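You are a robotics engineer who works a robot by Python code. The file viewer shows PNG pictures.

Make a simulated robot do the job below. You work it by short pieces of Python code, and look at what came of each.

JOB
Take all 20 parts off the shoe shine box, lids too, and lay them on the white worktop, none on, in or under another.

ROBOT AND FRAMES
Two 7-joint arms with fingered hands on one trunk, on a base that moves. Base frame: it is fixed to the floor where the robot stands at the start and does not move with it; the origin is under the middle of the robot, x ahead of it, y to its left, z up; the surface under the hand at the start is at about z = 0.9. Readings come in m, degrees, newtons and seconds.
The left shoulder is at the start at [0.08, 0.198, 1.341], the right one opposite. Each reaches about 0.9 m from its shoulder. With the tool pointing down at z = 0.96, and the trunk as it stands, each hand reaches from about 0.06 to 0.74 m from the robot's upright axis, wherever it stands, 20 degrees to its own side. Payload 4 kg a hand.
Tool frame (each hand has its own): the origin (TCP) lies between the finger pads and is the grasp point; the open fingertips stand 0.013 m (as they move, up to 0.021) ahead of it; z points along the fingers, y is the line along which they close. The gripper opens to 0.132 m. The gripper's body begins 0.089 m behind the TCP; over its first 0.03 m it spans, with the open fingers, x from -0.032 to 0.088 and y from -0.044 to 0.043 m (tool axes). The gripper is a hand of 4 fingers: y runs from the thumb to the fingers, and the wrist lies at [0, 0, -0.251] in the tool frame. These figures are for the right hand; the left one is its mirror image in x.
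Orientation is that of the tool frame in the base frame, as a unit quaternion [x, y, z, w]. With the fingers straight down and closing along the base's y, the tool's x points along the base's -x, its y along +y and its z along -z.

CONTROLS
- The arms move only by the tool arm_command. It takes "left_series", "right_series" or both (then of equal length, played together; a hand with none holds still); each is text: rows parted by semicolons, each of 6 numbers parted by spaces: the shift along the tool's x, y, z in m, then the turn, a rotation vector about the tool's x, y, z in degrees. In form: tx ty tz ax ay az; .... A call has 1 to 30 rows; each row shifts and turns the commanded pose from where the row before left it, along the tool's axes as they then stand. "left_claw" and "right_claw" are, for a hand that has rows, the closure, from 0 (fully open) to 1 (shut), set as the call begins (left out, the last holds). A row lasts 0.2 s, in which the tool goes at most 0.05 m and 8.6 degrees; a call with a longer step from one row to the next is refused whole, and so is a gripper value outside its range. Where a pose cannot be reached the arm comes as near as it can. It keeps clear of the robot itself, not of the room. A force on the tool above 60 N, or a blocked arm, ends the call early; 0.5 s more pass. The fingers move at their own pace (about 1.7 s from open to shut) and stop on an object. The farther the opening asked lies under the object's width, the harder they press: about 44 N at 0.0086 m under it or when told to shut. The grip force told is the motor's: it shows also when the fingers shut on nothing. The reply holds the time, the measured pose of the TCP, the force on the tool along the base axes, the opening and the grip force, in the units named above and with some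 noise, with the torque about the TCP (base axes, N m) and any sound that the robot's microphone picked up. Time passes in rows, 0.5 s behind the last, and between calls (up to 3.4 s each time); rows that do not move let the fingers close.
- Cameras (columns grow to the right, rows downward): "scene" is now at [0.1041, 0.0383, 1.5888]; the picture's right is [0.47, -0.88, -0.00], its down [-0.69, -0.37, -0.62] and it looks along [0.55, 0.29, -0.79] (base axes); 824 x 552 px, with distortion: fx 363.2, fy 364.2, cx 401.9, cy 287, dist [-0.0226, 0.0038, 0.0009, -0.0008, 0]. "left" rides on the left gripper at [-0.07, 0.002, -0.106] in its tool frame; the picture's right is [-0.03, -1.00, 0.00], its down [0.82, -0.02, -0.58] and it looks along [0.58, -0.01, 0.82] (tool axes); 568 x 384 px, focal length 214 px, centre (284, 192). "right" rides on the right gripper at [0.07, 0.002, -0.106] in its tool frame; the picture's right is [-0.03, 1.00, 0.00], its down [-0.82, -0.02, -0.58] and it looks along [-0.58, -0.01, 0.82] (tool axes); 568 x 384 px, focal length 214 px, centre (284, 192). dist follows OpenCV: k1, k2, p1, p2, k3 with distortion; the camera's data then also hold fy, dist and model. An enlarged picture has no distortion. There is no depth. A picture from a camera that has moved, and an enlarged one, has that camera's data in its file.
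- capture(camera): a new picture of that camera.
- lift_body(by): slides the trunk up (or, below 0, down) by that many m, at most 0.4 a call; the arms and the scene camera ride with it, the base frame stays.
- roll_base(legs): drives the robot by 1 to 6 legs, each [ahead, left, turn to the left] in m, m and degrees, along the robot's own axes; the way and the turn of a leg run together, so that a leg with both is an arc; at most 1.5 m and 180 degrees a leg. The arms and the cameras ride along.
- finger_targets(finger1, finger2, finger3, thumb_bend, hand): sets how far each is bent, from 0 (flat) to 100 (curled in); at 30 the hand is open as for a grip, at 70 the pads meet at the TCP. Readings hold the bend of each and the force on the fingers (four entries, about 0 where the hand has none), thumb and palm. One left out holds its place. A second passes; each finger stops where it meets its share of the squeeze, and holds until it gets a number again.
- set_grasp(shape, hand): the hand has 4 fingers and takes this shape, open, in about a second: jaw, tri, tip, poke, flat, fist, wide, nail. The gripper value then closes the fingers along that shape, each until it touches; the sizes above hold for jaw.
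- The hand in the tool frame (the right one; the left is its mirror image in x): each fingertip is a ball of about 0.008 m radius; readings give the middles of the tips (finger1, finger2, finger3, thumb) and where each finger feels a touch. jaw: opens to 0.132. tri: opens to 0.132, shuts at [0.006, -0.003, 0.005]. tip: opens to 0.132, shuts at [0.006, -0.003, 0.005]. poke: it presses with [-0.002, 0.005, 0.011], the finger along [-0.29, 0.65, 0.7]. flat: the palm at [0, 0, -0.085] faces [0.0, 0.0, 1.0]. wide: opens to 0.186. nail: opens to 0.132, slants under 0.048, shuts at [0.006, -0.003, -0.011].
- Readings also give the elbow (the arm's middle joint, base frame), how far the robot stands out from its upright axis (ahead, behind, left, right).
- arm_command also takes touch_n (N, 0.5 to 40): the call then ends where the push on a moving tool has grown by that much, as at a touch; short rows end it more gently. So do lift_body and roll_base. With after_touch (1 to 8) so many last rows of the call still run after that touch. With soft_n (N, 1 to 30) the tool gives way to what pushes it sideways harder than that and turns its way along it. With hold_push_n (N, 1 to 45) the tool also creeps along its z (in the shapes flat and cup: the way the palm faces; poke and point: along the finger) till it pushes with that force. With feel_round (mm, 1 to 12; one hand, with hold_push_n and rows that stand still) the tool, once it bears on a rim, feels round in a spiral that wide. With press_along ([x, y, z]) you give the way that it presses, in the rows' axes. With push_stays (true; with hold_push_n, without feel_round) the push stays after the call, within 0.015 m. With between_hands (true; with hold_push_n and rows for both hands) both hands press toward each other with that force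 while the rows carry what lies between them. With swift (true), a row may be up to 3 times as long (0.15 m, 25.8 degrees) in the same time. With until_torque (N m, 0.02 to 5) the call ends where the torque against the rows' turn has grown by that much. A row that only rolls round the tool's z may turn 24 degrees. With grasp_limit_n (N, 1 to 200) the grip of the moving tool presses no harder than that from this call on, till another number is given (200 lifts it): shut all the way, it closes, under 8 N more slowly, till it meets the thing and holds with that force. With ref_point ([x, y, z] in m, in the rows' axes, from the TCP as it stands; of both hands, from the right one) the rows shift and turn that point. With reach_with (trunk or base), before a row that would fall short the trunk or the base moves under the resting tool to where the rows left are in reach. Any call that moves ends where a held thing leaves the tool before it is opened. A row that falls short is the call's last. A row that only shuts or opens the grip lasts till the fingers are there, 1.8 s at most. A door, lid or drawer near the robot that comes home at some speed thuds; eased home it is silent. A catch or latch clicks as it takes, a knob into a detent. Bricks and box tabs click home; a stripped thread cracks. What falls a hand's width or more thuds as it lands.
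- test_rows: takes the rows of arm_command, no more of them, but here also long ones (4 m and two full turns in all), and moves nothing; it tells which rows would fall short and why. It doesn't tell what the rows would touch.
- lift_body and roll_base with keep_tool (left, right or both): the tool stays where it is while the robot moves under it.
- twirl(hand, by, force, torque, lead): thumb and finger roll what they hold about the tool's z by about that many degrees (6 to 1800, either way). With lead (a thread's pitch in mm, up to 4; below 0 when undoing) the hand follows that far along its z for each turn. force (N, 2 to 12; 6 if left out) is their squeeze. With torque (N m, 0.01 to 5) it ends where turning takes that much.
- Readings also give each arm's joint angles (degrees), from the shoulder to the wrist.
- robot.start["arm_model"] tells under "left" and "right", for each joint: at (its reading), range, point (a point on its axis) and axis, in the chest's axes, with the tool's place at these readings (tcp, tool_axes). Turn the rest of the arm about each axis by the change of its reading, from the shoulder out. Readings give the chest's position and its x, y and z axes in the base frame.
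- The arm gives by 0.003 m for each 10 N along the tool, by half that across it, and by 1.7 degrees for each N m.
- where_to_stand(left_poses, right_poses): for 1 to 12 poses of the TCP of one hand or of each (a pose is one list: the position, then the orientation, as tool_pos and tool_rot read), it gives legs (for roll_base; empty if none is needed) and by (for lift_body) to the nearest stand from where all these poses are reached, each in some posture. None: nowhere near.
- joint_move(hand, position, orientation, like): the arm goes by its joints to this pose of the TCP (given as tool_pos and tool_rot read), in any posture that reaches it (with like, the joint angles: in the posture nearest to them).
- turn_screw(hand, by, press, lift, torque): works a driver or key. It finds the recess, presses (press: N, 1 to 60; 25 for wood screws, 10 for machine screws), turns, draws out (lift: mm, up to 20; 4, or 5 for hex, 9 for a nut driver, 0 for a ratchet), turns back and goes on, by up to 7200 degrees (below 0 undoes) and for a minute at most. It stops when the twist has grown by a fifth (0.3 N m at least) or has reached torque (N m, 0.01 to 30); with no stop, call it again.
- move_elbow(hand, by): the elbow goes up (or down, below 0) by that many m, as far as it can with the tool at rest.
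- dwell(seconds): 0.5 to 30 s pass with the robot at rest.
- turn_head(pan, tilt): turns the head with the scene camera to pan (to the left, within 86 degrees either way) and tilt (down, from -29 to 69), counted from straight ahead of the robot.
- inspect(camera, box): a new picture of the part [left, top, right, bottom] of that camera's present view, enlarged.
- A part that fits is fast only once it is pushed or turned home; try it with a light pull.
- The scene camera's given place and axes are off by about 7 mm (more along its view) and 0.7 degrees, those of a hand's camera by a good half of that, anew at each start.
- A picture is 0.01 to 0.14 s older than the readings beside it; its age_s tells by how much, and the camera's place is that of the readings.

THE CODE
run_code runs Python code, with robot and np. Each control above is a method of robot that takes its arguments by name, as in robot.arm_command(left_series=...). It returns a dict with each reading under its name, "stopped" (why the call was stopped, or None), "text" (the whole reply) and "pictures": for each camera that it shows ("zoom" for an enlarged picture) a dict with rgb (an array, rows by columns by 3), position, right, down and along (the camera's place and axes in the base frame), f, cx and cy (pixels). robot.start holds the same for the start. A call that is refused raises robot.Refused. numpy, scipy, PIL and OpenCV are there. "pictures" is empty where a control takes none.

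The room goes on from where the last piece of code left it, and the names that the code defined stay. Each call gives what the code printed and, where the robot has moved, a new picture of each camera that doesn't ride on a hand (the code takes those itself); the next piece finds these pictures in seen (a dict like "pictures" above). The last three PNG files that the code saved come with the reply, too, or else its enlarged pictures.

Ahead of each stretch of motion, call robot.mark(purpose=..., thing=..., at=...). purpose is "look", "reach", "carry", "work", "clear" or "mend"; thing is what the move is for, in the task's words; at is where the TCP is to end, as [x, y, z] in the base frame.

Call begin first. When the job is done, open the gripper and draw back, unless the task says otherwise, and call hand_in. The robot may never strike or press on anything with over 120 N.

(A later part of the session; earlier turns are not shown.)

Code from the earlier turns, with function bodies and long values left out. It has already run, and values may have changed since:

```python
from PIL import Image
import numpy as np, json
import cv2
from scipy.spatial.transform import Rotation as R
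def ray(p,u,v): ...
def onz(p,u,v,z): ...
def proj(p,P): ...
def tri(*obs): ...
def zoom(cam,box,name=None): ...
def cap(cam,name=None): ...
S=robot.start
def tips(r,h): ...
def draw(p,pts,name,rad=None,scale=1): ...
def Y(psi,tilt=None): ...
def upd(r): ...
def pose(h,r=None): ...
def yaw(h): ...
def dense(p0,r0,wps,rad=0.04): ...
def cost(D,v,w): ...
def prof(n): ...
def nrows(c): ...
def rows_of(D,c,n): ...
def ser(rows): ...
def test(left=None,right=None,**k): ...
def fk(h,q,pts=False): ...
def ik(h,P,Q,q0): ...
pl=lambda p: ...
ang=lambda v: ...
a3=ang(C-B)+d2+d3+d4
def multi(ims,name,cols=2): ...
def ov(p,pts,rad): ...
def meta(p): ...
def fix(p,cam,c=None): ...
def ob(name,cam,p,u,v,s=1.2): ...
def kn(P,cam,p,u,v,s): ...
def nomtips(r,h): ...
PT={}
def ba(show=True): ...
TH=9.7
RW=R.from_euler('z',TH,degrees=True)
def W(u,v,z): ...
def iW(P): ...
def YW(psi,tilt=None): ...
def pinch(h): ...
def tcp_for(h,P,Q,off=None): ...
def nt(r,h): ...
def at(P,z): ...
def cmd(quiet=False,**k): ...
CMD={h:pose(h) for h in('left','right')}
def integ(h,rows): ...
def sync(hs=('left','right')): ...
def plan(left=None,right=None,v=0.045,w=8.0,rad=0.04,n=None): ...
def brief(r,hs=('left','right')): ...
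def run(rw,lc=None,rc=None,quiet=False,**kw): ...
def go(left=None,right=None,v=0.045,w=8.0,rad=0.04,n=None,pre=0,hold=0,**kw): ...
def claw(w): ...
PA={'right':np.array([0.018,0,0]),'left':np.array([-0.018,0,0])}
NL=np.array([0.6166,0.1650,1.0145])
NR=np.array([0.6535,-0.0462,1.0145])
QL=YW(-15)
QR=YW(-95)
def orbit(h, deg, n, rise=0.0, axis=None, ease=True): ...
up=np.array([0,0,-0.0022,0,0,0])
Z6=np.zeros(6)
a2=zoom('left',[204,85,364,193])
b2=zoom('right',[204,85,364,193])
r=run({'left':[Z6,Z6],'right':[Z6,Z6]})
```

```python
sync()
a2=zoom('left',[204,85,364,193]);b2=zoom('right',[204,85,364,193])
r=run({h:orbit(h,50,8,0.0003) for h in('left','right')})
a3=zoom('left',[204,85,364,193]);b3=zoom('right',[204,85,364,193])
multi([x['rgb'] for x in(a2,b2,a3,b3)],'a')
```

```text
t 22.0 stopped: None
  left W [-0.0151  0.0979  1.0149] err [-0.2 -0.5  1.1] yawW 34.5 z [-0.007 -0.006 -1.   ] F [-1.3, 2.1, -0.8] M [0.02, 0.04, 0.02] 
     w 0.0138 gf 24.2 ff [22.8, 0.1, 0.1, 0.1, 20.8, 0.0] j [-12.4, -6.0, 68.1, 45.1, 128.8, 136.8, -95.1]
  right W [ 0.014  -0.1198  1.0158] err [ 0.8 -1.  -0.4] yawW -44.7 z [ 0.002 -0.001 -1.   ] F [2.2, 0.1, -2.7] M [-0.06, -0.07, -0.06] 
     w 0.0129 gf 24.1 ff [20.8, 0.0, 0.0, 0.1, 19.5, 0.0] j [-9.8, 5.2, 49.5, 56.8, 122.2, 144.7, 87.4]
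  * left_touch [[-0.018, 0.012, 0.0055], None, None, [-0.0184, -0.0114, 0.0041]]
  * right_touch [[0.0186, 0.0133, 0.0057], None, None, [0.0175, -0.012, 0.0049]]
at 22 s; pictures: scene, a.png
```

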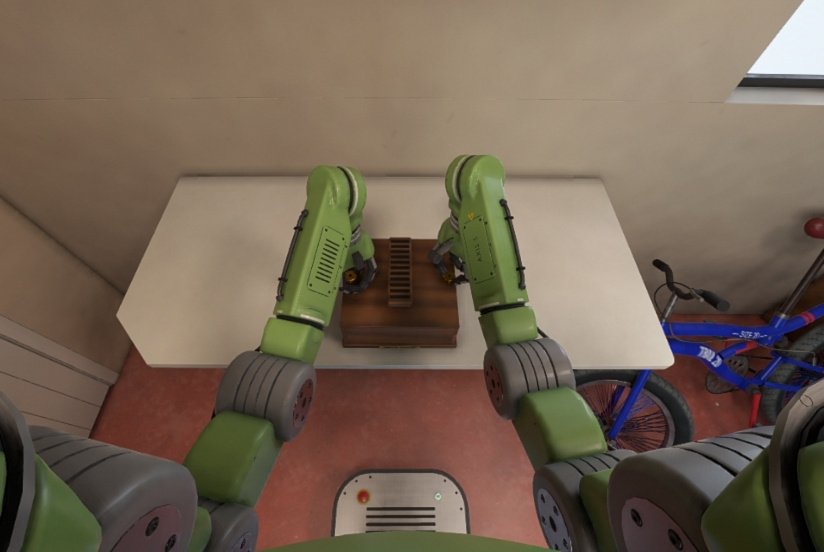

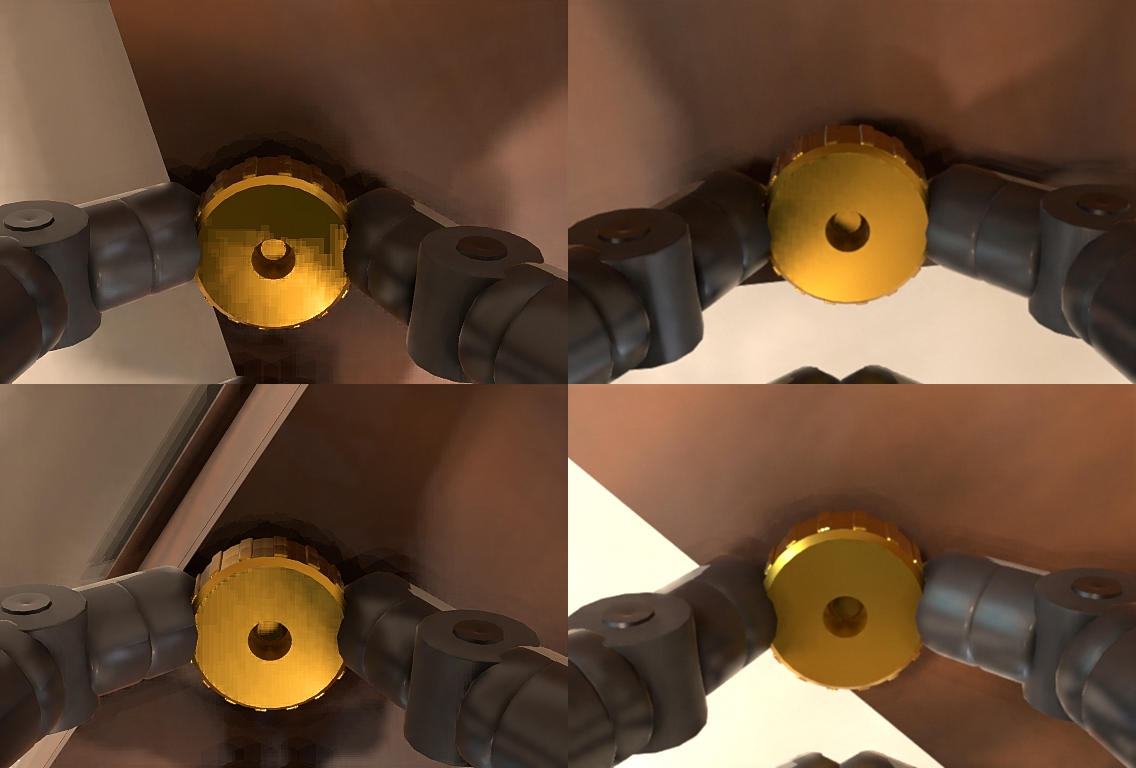

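```python
def trows(rw): print(robot.test_rows(**{h+'_series':ser(x[:30]) for h,x in rw.items()})['text'].split('\n')[0])
rw={h:orbit(h,240,20,0.001) for h in('left','right')}
trows(rw)
r=run(rw,swift=True)
a3=zoom('left',[204,85,364,193]);b3=zoom('right',[204,85,364,193])
multi([x['rgb'] for x in(a3,b3)],'a')
```

```text
every row is in reach
t 26.5 stopped: None
  left W [-0.0025  0.1255  1.0166] err [-0.8 -1.2  1.8] yawW -85.2 z [ 0.007  0.004 -1.   ] F [1.6, 1.4, -4.4] M [0.08, 0.0, 0.03] 
     w 0.0134 gf 24.3 ff [23.6, 0.0, 0.1, 0.0, 21.2, 0.0] j [-9.2, 11.6, 28.9, 78.3, 104.4, 165.0, 118.0]
  right W [-0.0172 -0.1101  1.0168] err [-0.6  0.4 -0.4] yawW -164.5 z [-0.002 -0.002 -1.   ] F [-1.2, 3.1, -5.2] M [0.01, 0.09, 0.02] 
     w 0.0129 gf 23.6 ff [19.9, 0.0, 0.1, 0.0, 22.9, 0.1] j [-11.4, -12.1, 85.7, 27.7, 135.1, 126.4, -138.4]
  * left_touch [[-0.0181, 0.0124, 0.0048], None, None, [-0.019, -0.0116, 0.0046]]
  * right_touch [[0.0193, 0.0121, 0.0061], None, None, [0.0193, -0.0126, 0.0053]]
at 26 s; pictures: scene, a.png
```

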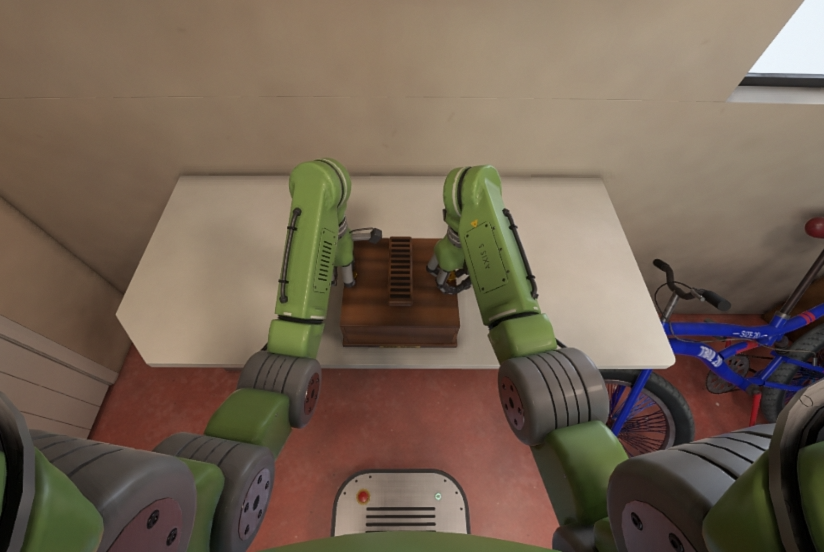

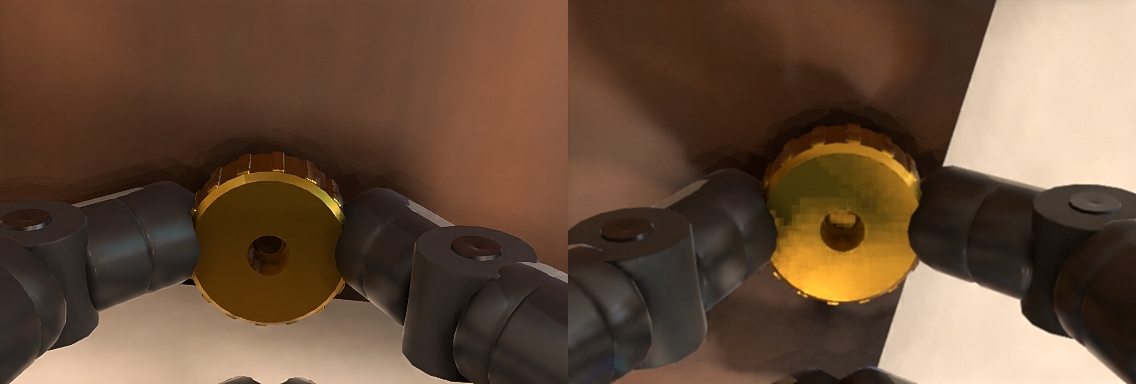

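```python
def stroke(hs,back,fwd=330,rise=0.0011):
    rw={h:[Z6,Z6]+orbit(h,-back[h],17,0.0) for h in hs}
    kw={('lc' if h=='left' else 'rc'):claw(0.04) for h in hs}
    r=run(rw,swift=True,quiet=True,**kw)
    if r['stopped']: return r
    print('back',[(r[h+'_contact_force'],r[h+'_finger forces'],iW(pose(h)[0]+pose(h)[1].apply(PA[h]))) for h in hs])
    rw={h:[Z6]*6+orbit(h,fwd,24,rise) for h in hs}
    r=run(rw,swift=True,grasp_limit_n=20,**{k:1 for k in kw})
    return r
r=stroke(('left','right'),{'left':305,'right':310})
a3=zoom('left',[204,85,364,193]);b3=zoom('right',[204,85,364,193])
multi([x['rgb'] for x in(a3,b3)],'a')
```

```text
back [([0.7, -0.2, -0.4], [0.0, 0.1, 0.0, 0.1, 0.0, 0.2], array([0.0007, 0.109 , 1.0168])), ([0.3, -0.1, -0.3], [0.1, 0.0, 0.1, 0.1, 0.0, 0.0], array([ 0.0012, -0.1062,  1.0178]))]
t 39.9 stopped: None
  left W [-0.0099  0.1248  1.0186] err [-1.   0.4  2.7] yawW -60.4 z [ 0.002  0.003 -1.   ] F [2.0, 1.1, -2.6] M [0.09, 0.01, 0.01] 
     w 0.0144 gf 20.4 ff [18.0, 0.0, 0.0, 0.0, 16.2, 0.1] j [-9.5, 10.5, 28.7, 79.4, 104.4, 165.1, 143.2]
  right W [-0.014  -0.116   1.0193] err [0.1 0.2 1. ] yawW -144.7 z [-0.006 -0.001 -1.   ] F [-2.8, 1.3, -1.1] M [-0.02, 0.05, 0.02] 
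     w 0.0146 gf 19.8 ff [16.6, 0.0, 0.0, 0.0, 18.6, 0.0] j [-10.5, -10.3, 81.0, 31.6, 134.0, 128.5, -160.4]
  * left_touch [[-0.018, 0.012, 0.0052], None, None, [-0.0186, -0.0108, 0.0038]]
  * right_touch [[0.0187, 0.0118, 0.0043], None, None, [0.0187, -0.0132, 0.0049]]
at 40 s; pictures: scene, a.png
```

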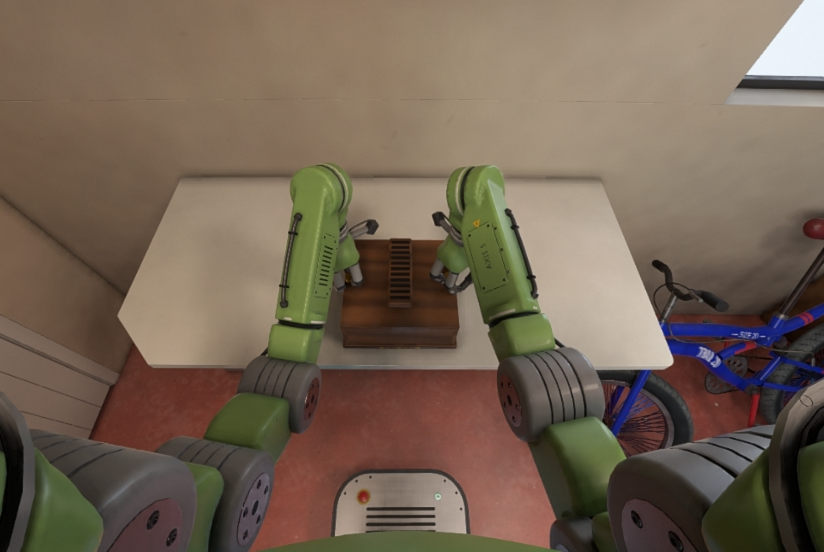

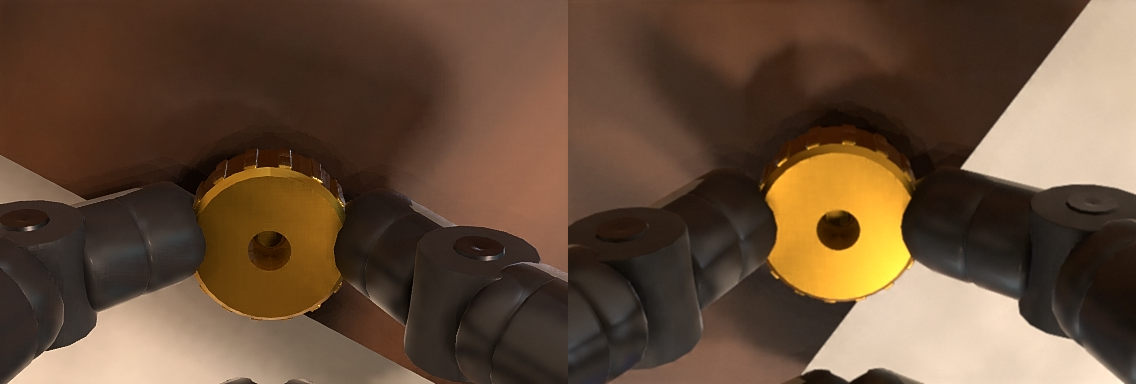

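```python
def hole_z(zz,h,u,v,axis):
    o,d=ray(fix(zz,h),u,v);t=((axis[:2]-o[:2])@d[:2])/(d[:2]@d[:2]);return o+t*d
def diam_z(zz,h,u0,u1,v,D):
    f=fix(zz,h);a=onz(f,u0,v,1.016);b=onz(f,u1,v,1.016);k=D/np.linalg.norm(a-b)
    return f['position'][2]+(1.016-f['position'][2])*k
print(hole_z(a3,'left',269,251,PT['nL']),hole_z(b3,'right',838-568,230,PT['nR']))
print(hole_z(a2,'left',273,259,PT['nL']),hole_z(b2,'right',847-568,232,PT['nR']))
s1=zoom('scene',[325,250,395,300]);s2=zoom('scene',[410,250,480,300])
multi([s1['rgb'],s2['rgb']],'a')
```

```text
[0.6165 0.1637 1.0173] [ 0.653  -0.0465  1.0177]
[0.6168 0.1634 1.0129] [ 0.6529 -0.047   1.0107]
at 40 s; pictures: a.png
```

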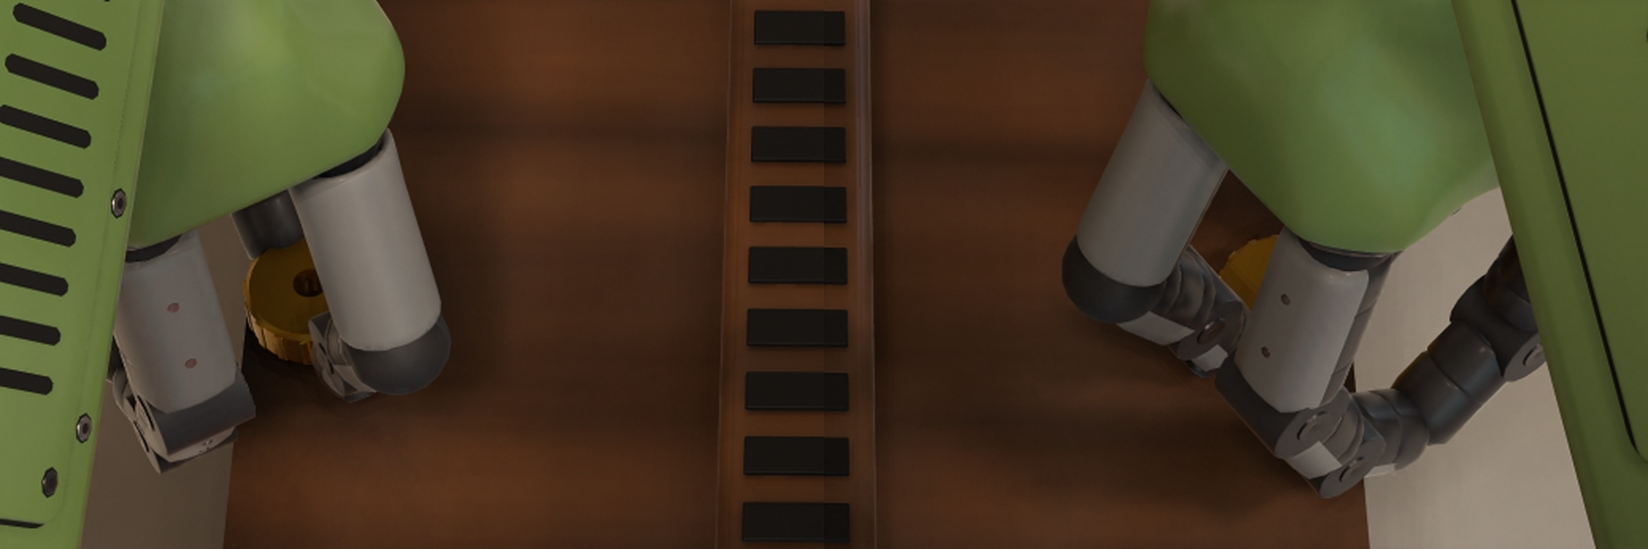

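```python
def pull(hs,d=0.0015):
    r=run({h:[np.array([0,0,-d,0,0,0]),Z6,Z6,Z6] for h in hs},quiet=True)
    print('pull',[(h,r[h+'_mean force'],round(r[h+'_tool_pos'][2],4),r[h+'_finger forces'],r.get(h+'_touch')) for h in hs])
    return r
r=pull(('left','right'))
```

```text
pull [('left', [2.83, 0.39, -3.96], 1.0189, [18.1, 0.1, 0.0, 0.0, 15.5, 0.1], [[-0.0184, 0.0116, 0.0053], None, None, [-0.019, -0.0118, 0.0044]]), ('right', [-2.96, 0.23, -1.88], 1.0196, [16.7, 0.0, 0.0, 0.0, 18.3, 0.0], [[0.0187, 0.0108, 0.004], None, None, [0.0173, -0.0136, 0.0053]])]
at 41 s; pictures: scene
```

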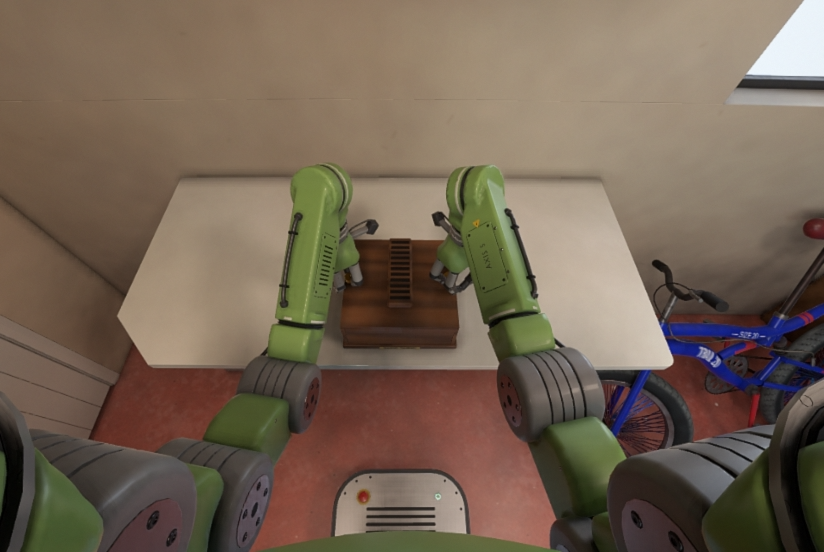

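```python
def stroke(hs,zgrip,back=330,fwd=330,rise=0.0012,pl=0.002):
    rw={h:[Z6,Z6]+orbit(h,-back,17,zgrip[h]-pose(h)[0][2]-ERRZ[h]) for h in hs}
    kw={('lc' if h=='left' else 'rc'):claw(0.04) for h in hs}
    r=run(rw,swift=True,quiet=True,**kw)
    if r['stopped']: return r
    print('back',[(r[h+'_contact_force'],r[h+'_finger forces'],iW(pose(h)[0]+pose(h)[1].apply(PA[h]))) for h in hs])
    rw={h:[Z6]*5+orbit(h,fwd,22,rise)+[np.array([0,0,-pl,0,0,0]),Z6,Z6] for h in hs}
    r=run(rw,swift=True,grasp_limit_n=20,**{k:1 for k in kw})
    ims=[zoom(h,[204,85,364,193])['rgb'] for h in hs];multi(ims,'a')
    return r
ERRZ={'left':0.001,'right':0.001}
r=stroke(('left','right'),{'left':1.0175,'right':1.018})
```

```text
back [([-0.4, 0.1, 0.9], [0.0, 0.0, 0.1, 0.0, 0.0, 0.1], array([-0.0017,  0.1079,  1.0196])), ([0.2, 0.4, 0.1], [0.0, 0.1, 0.0, 0.0, 0.0, 0.0], array([ 0.0006, -0.1069,  1.0189]))]
t 54.4 stopped: None
  left W [-0.0104  0.1241  1.0204] err [-1.4 -0.3  2.2] yawW -60.4 z [-0.004  0.001 -1.   ] F [-1.0, -0.6, -6.9] M [0.13, 0.11, -0.02] 
     w 0.012 gf 19.6 ff [16.5, 0.0, 0.0, 0.0, 17.2, 0.1] j [-9.3, 7.6, 35.9, 73.9, 108.1, 161.5, 146.5]
  right W [-0.0134 -0.1178  1.0206] err [ 1.  -1.4  0.2] yawW -144.7 z [-0.002 -0.    -1.   ] F [-4.5, -0.4, -0.8] M [-0.02, 0.06, 0.04] 
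     w 0.0136 gf 20.2 ff [16.8, 0.1, 0.0, 0.0, 19.3, 0.1] j [-10.4, -11.0, 85.4, 26.3, 135.7, 125.5, -158.6]
  * left_mean force [-0.87, 0.35, -6.68]
  * left_touch [[-0.0175, 0.0118, 0.0054], None, None, [-0.018, -0.0117, 0.005]]
  * right_mean force [-4.36, -0.56, -1.11]
  * right_touch [[0.0185, 0.0103, 0.0041], None, None, [0.018, -0.0136, 0.0051]]
at 54 s; pictures: scene, a.png
```

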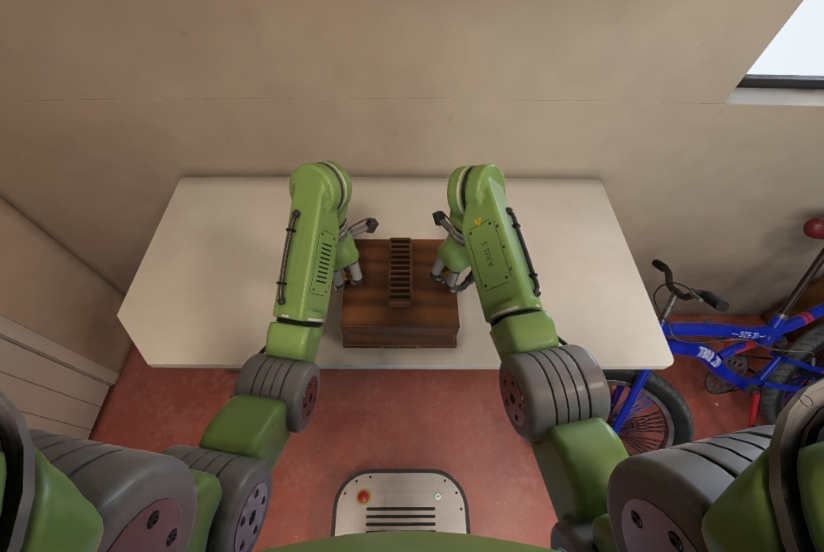

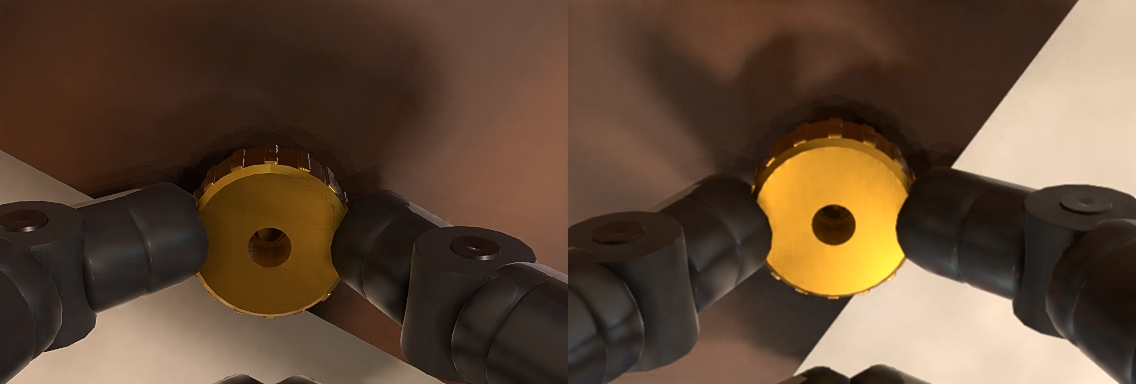

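```python
r=pull(('right',),0.003)
b3=zoom('right',[204,85,364,193],'a')
```

```text
pull [('right', [-0.59, 0.29, -9.39], 1.021, [17.2, 0.0, 0.1, 0.0, 17.4, 0.1], [[0.0186, 0.0101, 0.0037], None, None, [0.0183, -0.0119, 0.0053]])]
at 56 s; pictures: scene, a.png
```

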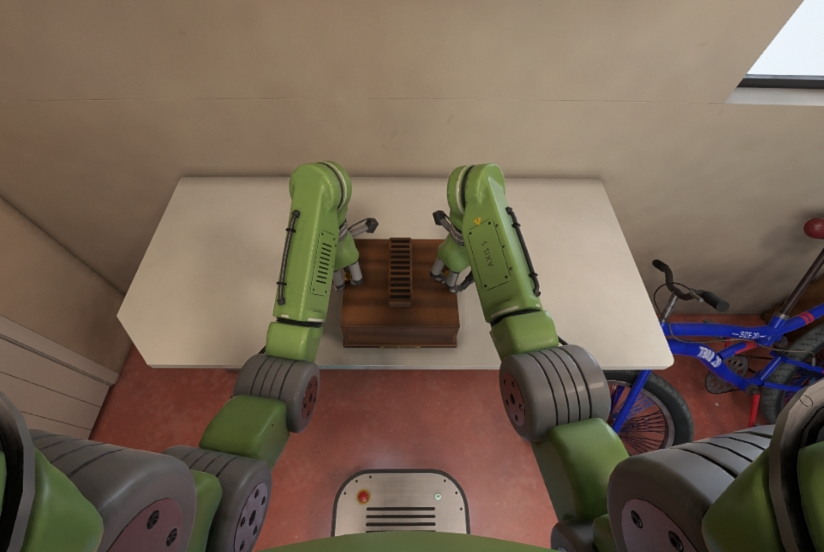

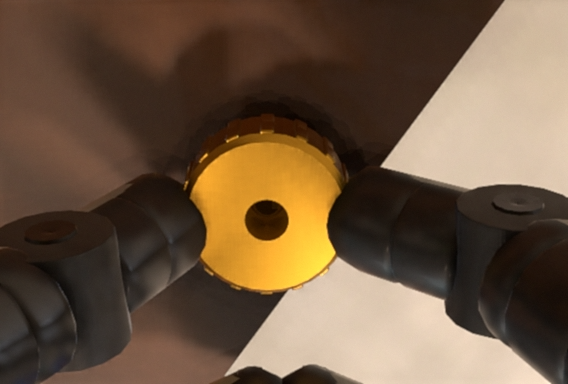

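```python
def stroke(hs,dz,back=330,fwd=330,rise=0.0012,pl=0.003):
    rw={h:[Z6,Z6]+orbit(h,-back,17,dz[h]) for h in hs}
    kw={('lc' if h=='left' else 'rc'):claw(0.04) for h in hs}
    r=run(rw,swift=True,quiet=True,**kw)
    if r['stopped']: return r
    print('back',[(r[h+'_contact_force'],r[h+'_finger forces'],iW(pose(h)[0]+pose(h)[1].apply(PA[h]))) for h in hs])
    rw={h:[Z6]*5+orbit(h,fwd,22,rise)+[np.array([0,0,-pl,0,0,0]),Z6,Z6] for h in hs}
    r=run(rw,swift=True,grasp_limit_n=20,**{k:1 for k in kw})
    ims=[zoom(h,[204,85,364,193])['rgb'] for h in hs];multi(ims,'a')
    return r
r=stroke(('left','right'),{'left':-0.004,'right':-0.006})
```

```text
back [([0.1, 0.3, 0.3], [0.0, 0.0, 0.0, 0.0, 0.0, 0.0], array([-0.0004,  0.1077,  1.0165])), ([-0.2, -0.1, 0.5], [0.1, 0.0, 0.0, 0.0, 0.0, 0.0], array([ 0.0005, -0.1055,  1.0188]))]
t 69.3 stopped: None
  left W [-0.0091  0.1234  1.0198] err [ 0.  -0.8  1.4] yawW -60.3 z [-0.002  0.004 -1.   ] F [-0.8, -2.5, -7.0] M [0.06, 0.14, -0.05] 
     w 0.0122 gf 19.9 ff [15.9, 0.0, 0.1, 0.1, 17.8, 0.0] j [-9.6, 6.3, 37.5, 72.9, 110.3, 158.7, 149.3]
  right W [-0.0143 -0.1165  1.0223] err [-0.1 -0.3  0.7] yawW -144.5 z [-0.007 -0.006 -1.   ] F [-1.9, 3.4, -2.7] M [-0.03, 0.1, 0.01] 
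     w 0.0116 gf 20.1 ff [16.2, 0.0, 0.1, 0.0, 19.2, 0.0] j [-10.7, -11.1, 86.4, 24.6, 136.1, 124.7, -157.9]
  * left_mean force [-0.52, -1.56, -5.66]
  * left_touch [[-0.0189, 0.0126, 0.0044], None, None, [-0.0186, -0.01, 0.0045]]
  * right_mean force [-1.92, 2.56, -2.88]
  * right_touch [[0.0178, 0.0129, 0.0042], None, None, [0.0187, -0.0113, 0.0054]]
at 69 s; pictures: scene, a.png
```

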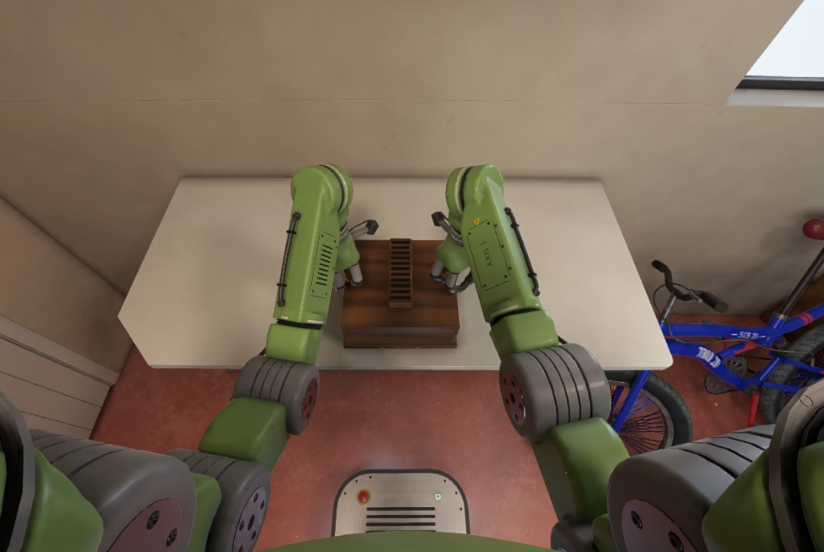

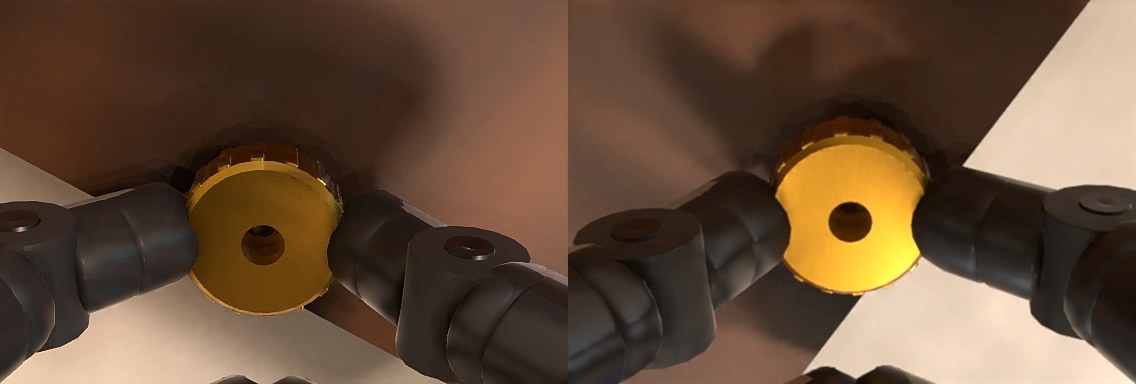

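```python
r=stroke(('left','right'),{'left':-0.0025,'right':-0.004},rise=0.001,pl=0.0035)
```

```text
back [([0.3, 0.2, -0.1], [0.0, 0.0, 0.1, 0.0, 0.1, 0.1], array([-0.002 ,  0.1077,  1.0211])), ([0.2, -0.5, 0.0], [0.0, 0.0, 0.1, 0.0, 0.0, 0.1], array([ 0.0003, -0.1065,  1.0203]))]
t 82.9 stopped: None
  left W [-0.0093  0.1235  1.0237] err [-0.2 -0.7  3.3] yawW -60.3 z [-0.     0.003 -1.   ] F [-2.9, -0.3, -0.7] M [0.01, 0.07, -0.02] 
     w 0.0118 gf 20.4 ff [16.5, 0.0, 0.0, 0.0, 18.7, 0.0] j [-9.4, 7.2, 37.4, 72.7, 108.5, 160.9, 147.3]
  right W [-0.014  -0.1177  1.0258] err [ 0.4 -1.4  3.7] yawW -144.9 z [ 0.    -0.002 -1.   ] F [0.8, 1.5, 0.0] M [0.02, 0.0, -0.01] 
     w 0.0122 gf 20.3 ff [18.7, 0.0, 0.0, 0.0, 18.9, 0.0] j [-10.6, -11.2, 85.9, 26.2, 135.6, 125.7, -158.4]
  * left_mean force [-2.1, -0.76, -1.28]
  * left_touch [[-0.0194, 0.0128, 0.0052], None, None, [-0.0171, -0.0103, 0.005]]
  * right_mean force [0.59, 0.59, -0.32]
  * right_touch [[0.018, 0.0133, 0.0041], None, None, [0.0189, -0.0111, 0.0053]]
at 83 s; pictures: scene, a.png
```

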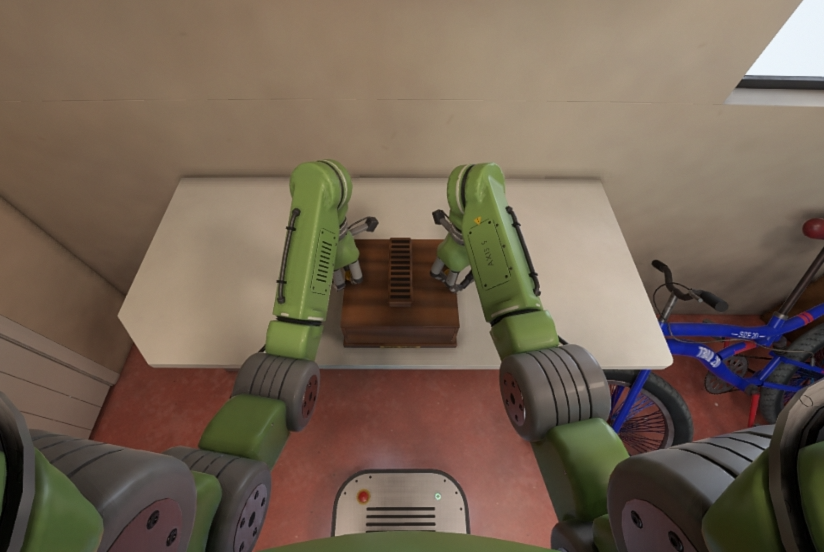

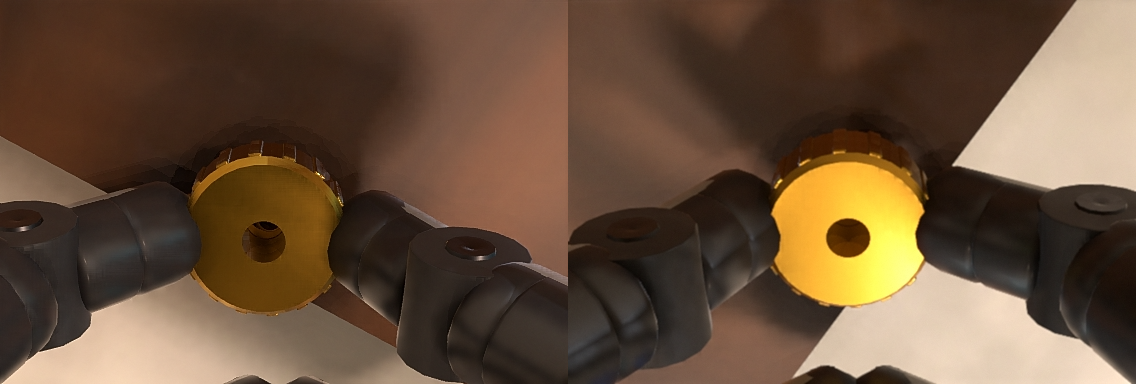

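```python
robot.mark(purpose='carry',thing='thumb nuts',at=list(W(0,-0.107,1.04)))
r=run({h:[np.array([0,0,-0.003,0,0,0])]*4 for h in('left','right')},touch_n=6)
multi([zoom(h,[204,85,364,193])['rgb'] for h in('left','right')],'a')
```

```text
t 84.2 stopped: None
  left W [-0.0088  0.123   1.0354] err [ 0.3 -1.1  3. ] yawW -60.1 z [-0.     0.003 -1.   ] F [0.0, -0.7, 0.4] M [0.04, 0.02, 0.0] 
     w 0.0131 gf 9.5 ff [7.8, 0.0, 0.0, 0.0, 7.9, 0.0] j [-9.4, 5.7, 42.1, 70.4, 105.7, 163.8, 144.6]
  right W [-0.0133 -0.1171  1.0379] err [ 1.  -0.7  3.8] yawW -144.9 z [ 0.    -0.002 -1.   ] F [-0.3, -0.5, 0.1] M [-0.03, 0.03, -0.02] 
     w 0.0122 gf 19.7 ff [18.7, 0.1, 0.0, 0.0, 18.6, 0.1] j [-10.6, -11.0, 87.6, 25.6, 134.5, 127.5, -159.6]
  * left_touch [[-0.0189, 0.0131, 0.0057], None, None, [-0.0185, -0.011, 0.0044]]
  * right_touch [[0.0179, 0.013, 0.0047], None, None, [0.0188, -0.0115, 0.0049]]
at 84 s; pictures: scene, a.png
```

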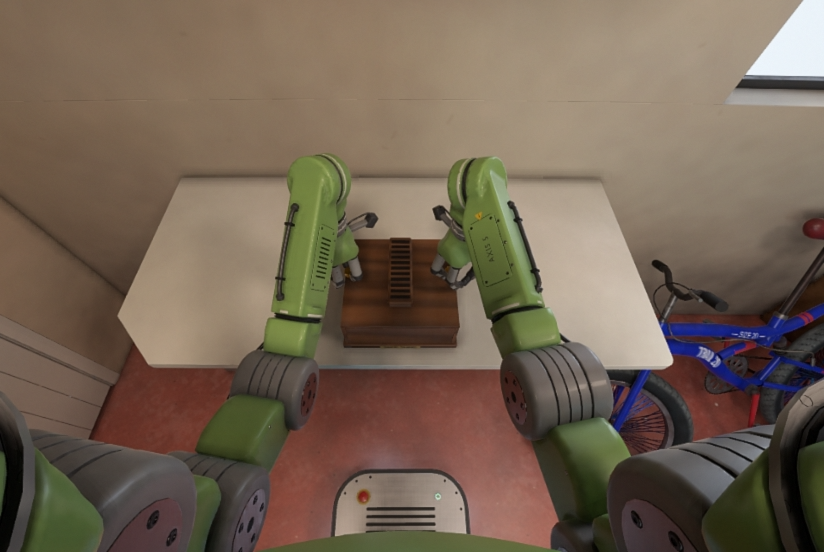

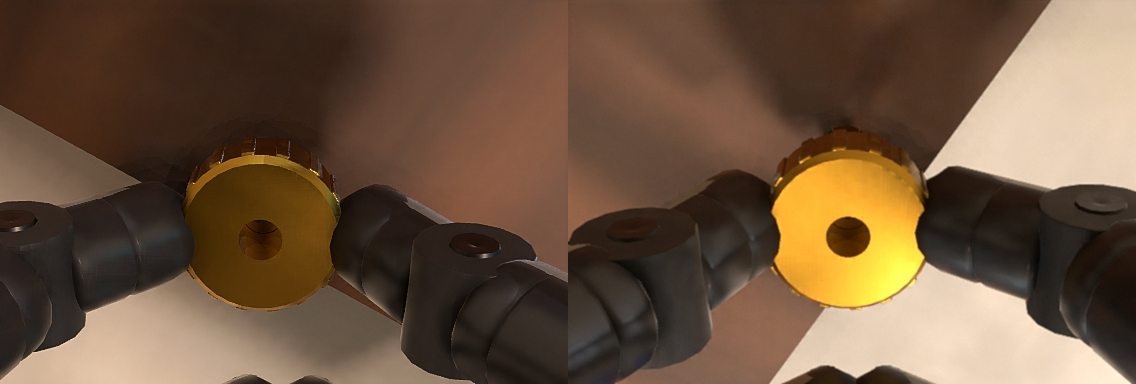

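```python
def tcp(h,P,Q,off=None): return np.array(P)-Q.apply(PA[h] if off is None else off)
sync()
robot.mark(purpose='carry',thing='thumb nuts',at=list(W(-0.12,-0.22,0.917)))
PL=[(tcp('left',W(-0.02,0.14,1.045),YW(285)),YW(285)),(tcp('left',W(-0.10,0.225,1.03),YW(220)),YW(220)),(tcp('left',W(-0.12,0.225,0.926),YW(180)),YW(180))]
PR=[(tcp('right',W(-0.02,-0.14,1.045),YW(195)),YW(195)),(tcp('right',W(-0.10,-0.225,1.03),YW(115)),YW(115)),(tcp('right',W(-0.12,-0.225,0.926),YW(70)),YW(70))]
rw,n=plan(PL,PR,v=0.03,w=14);trows(rw);print(n)
r=run(rw,swift=True)
```

```text
every row is in reach
12
t 87.3 stopped: None
  left W [-0.1015  0.2259  0.926 ] err [0.3 1.  0. ] yawW -179.8 z [-0.    -0.002 -1.   ] F [0.3, 0.0, 0.4] M [-0.01, -0.03, 0.03] 
     w 0.012 gf 9.2 ff [7.5, 0.0, 0.0, 0.0, 7.7, 0.0] j [4.8, -28.9, 66.0, 60.5, 138.9, 120.6, 43.5]
  right W [-0.1142 -0.2097  0.9243] err [-0.1 -1.6 -1.7] yawW 70.6 z [-0.003 -0.006 -1.   ] F [0.2, -0.1, -0.7] M [0.0, -0.01, -0.04] 
     w 0.0122 gf 20.0 ff [18.5, 0.0, 0.1, 0.0, 18.5, 0.0] j [1.5, -24.4, 49.0, 78.6, 132.9, 129.7, -28.5]
  * left_touch [[-0.0194, 0.0125, 0.005], None, None, [-0.018, -0.011, 0.005]]
  * right_touch [[0.0183, 0.013, 0.0043], None, None, [0.0188, -0.011, 0.0049]]
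at 87 s; pictures: scene
```

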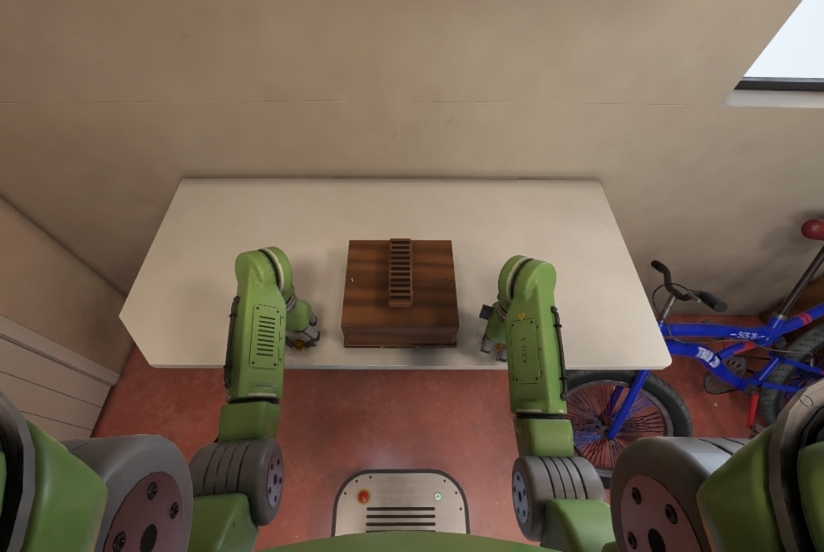

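```python
def down(hs,d=0.02,step=0.003,touch=2.0,**k):
    n=int(np.ceil(d/step))
    rw={h:[np.r_[CMD[h][1].inv().apply([0,0,-d/n]),0,0,0]]*n for h in hs}
    return run(rw,touch_n=touch,**k)
r=down(('left','right'),0.018)
```

```text
t 88.9 stopped: stopped in row 5 (left hand): the force on the tool changed by as much as was asked; the commanded pose now lies on the row's line, as far along as the tool got
  left W [-0.1009  0.2268  0.917 ] err [0.8 2.  9. ] yawW -179.8 z [-0.    -0.002 -1.   ] F [0.1, 1.2, -0.7] M [0.01, 0.0, -0.01] 
     w 0.0124 gf 10.0 ff [8.7, 0.0, 0.1, 0.0, 8.7, 0.0] j [5.0, -28.2, 64.3, 60.3, 139.9, 118.9, 44.4]
  right W [-0.1145 -0.2072  0.9171] err [-0.8  0.8  9.1] yawW 70.3 z [-0.004 -0.    -1.   ] F [-0.4, 0.4, -1.0] M [0.01, 0.03, -0.01] 
     w 0.0122 gf 19.7 ff [18.6, 0.1, 0.0, 0.1, 18.5, 0.0] j [1.5, -23.7, 47.4, 78.3, 134.2, 128.0, -27.0]
  * left_touch [[-0.019, 0.014, 0.0039], None, None, [-0.0169, -0.0098, 0.0038]]
  * right_touch [[0.0175, 0.0126, 0.0047], None, None, [0.0195, -0.0097, 0.0054]]
  * stopped in row 5 (left hand) the force on the tool changed by as much as was asked; the commanded pose now lies on the row's line, as far along as the tool got
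at 89 s; pictures: scene
```

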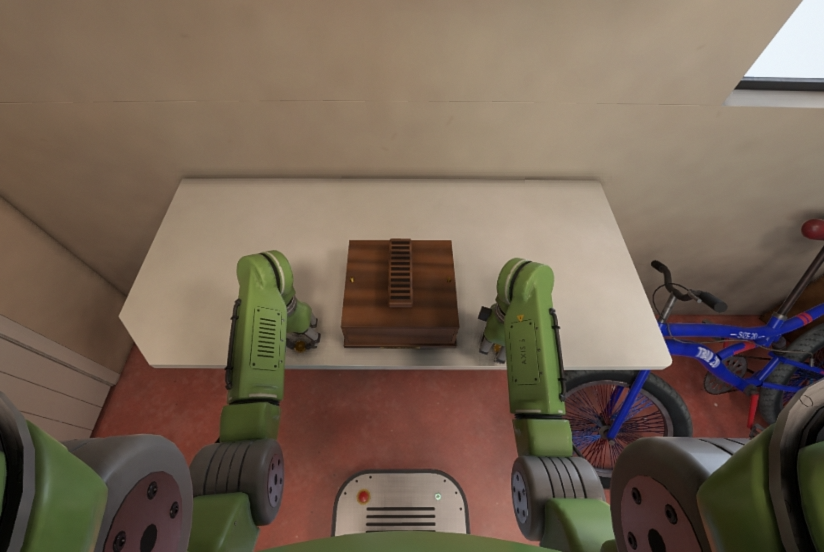

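```python
robot.mark(purpose='clear',thing='thumb nuts',at=list(W(-0.10,0.226,0.97)))
pl_,pr_=iW(CMD['left'][0]),iW(CMD['right'][0])
PL=[(W(pl_[0],pl_[1],1.0),YW(180)),(W(-0.04,0.15,1.085),YW(180)),(W(0,0,1.09),YW(180),0.03),(W(0,0,1.043),YW(180))]
PR=[(W(pr_[0],pr_[1],0.98),YW(70)),(W(-0.05,-0.22,1.06),YW(80))]
rw,n=plan(PL,PR,v=0.04);trows(rw)
robot.mark(purpose='reach',thing='lid with footrest',at=list(W(0,0,1.043)))
r=run({h:[Z6,Z6]+x for h,x in rw.items()},lc=claw(0.08),rc=claw(0.05))
pl3=cap('left');draw(fix(pl3,'left'),tips(r,'left'),'a',0.008,2)
```

```text
every row is in reach
t 94.2 stopped: None
  left W [ 0.001  -0.0018  1.0434] err [ 1.2 -1.6  0.4] yawW -180.4 z [ 0.004 -0.    -1.   ] F [0.7, 0.1, 0.5] M [0.02, 0.01, -0.04] 
     w 0.0804 gf 0.1 ff [0.1, 0.1, 0.0, 0.1, 0.0, 0.0] j [-23.5, 8.3, 57.7, 42.8, 126.8, 139.0, 59.4]
  right W [-0.0486 -0.2215  1.0597] err [ 1.7 -1.2 -0.3] yawW 80.0 z [ 0.003 -0.    -1.   ] F [0.0, 0.1, 0.8] M [0.01, 0.02, -0.03] 
     w 0.0504 gf 0.0 ff [0.0, 0.0, 0.0, 0.0, 0.1, 0.0] j [3.2, -18.3, 77.5, 55.2, 116.7, 151.9, -55.9]
at 94 s; pictures: scene, a.png
```

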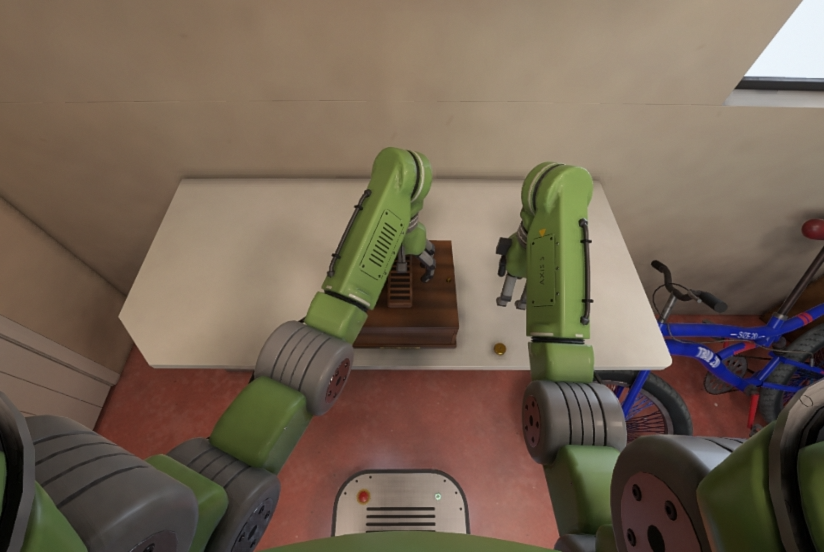

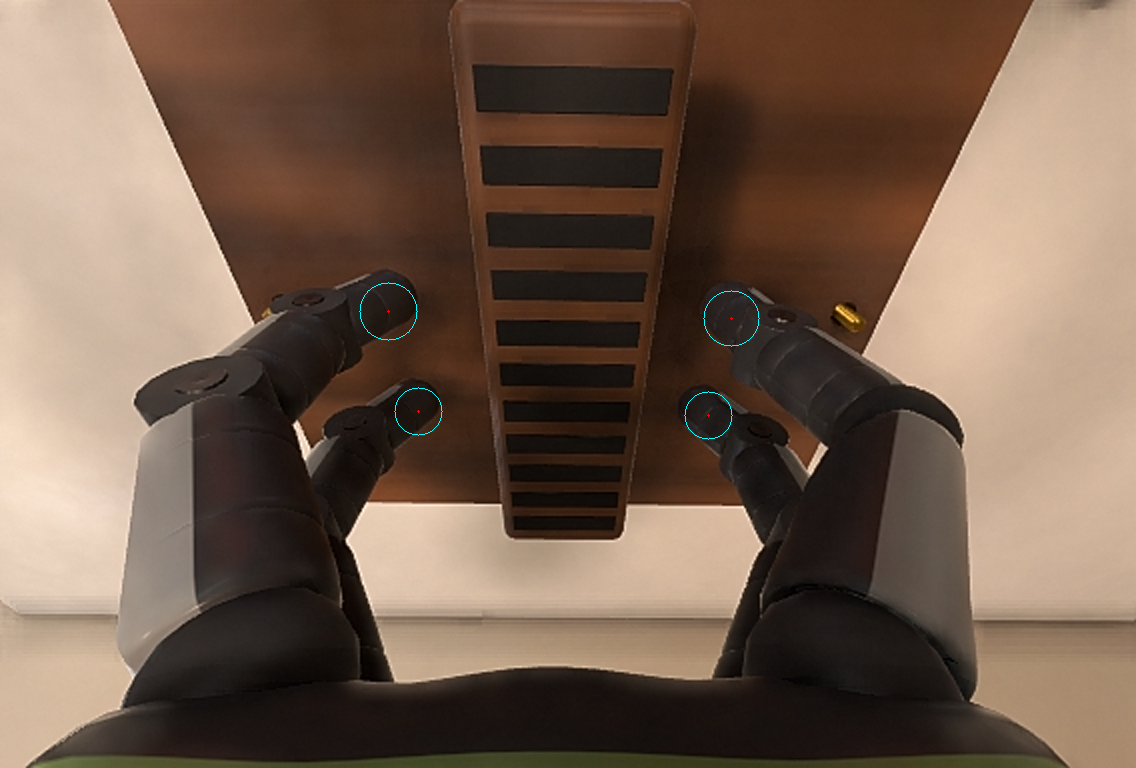

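```python
pr3=cap('right');Image.fromarray(cv2.resize(pr3['rgb'],None,fx=2,fy=2,interpolation=cv2.INTER_CUBIC)).save('a.png')
u=proj(fix(pr3,'right'),W(0,0,1.04));print(u)
zz=zoom('right',[u[0]-80,u[1]-54,u[0]+80,u[1]+54]);draw(fix(zz,'right'),tips(r,'left'),'b',0.008,2)
```

```text
[280.7189 323.0423]
at 94 s; pictures: a.png, b.png
```

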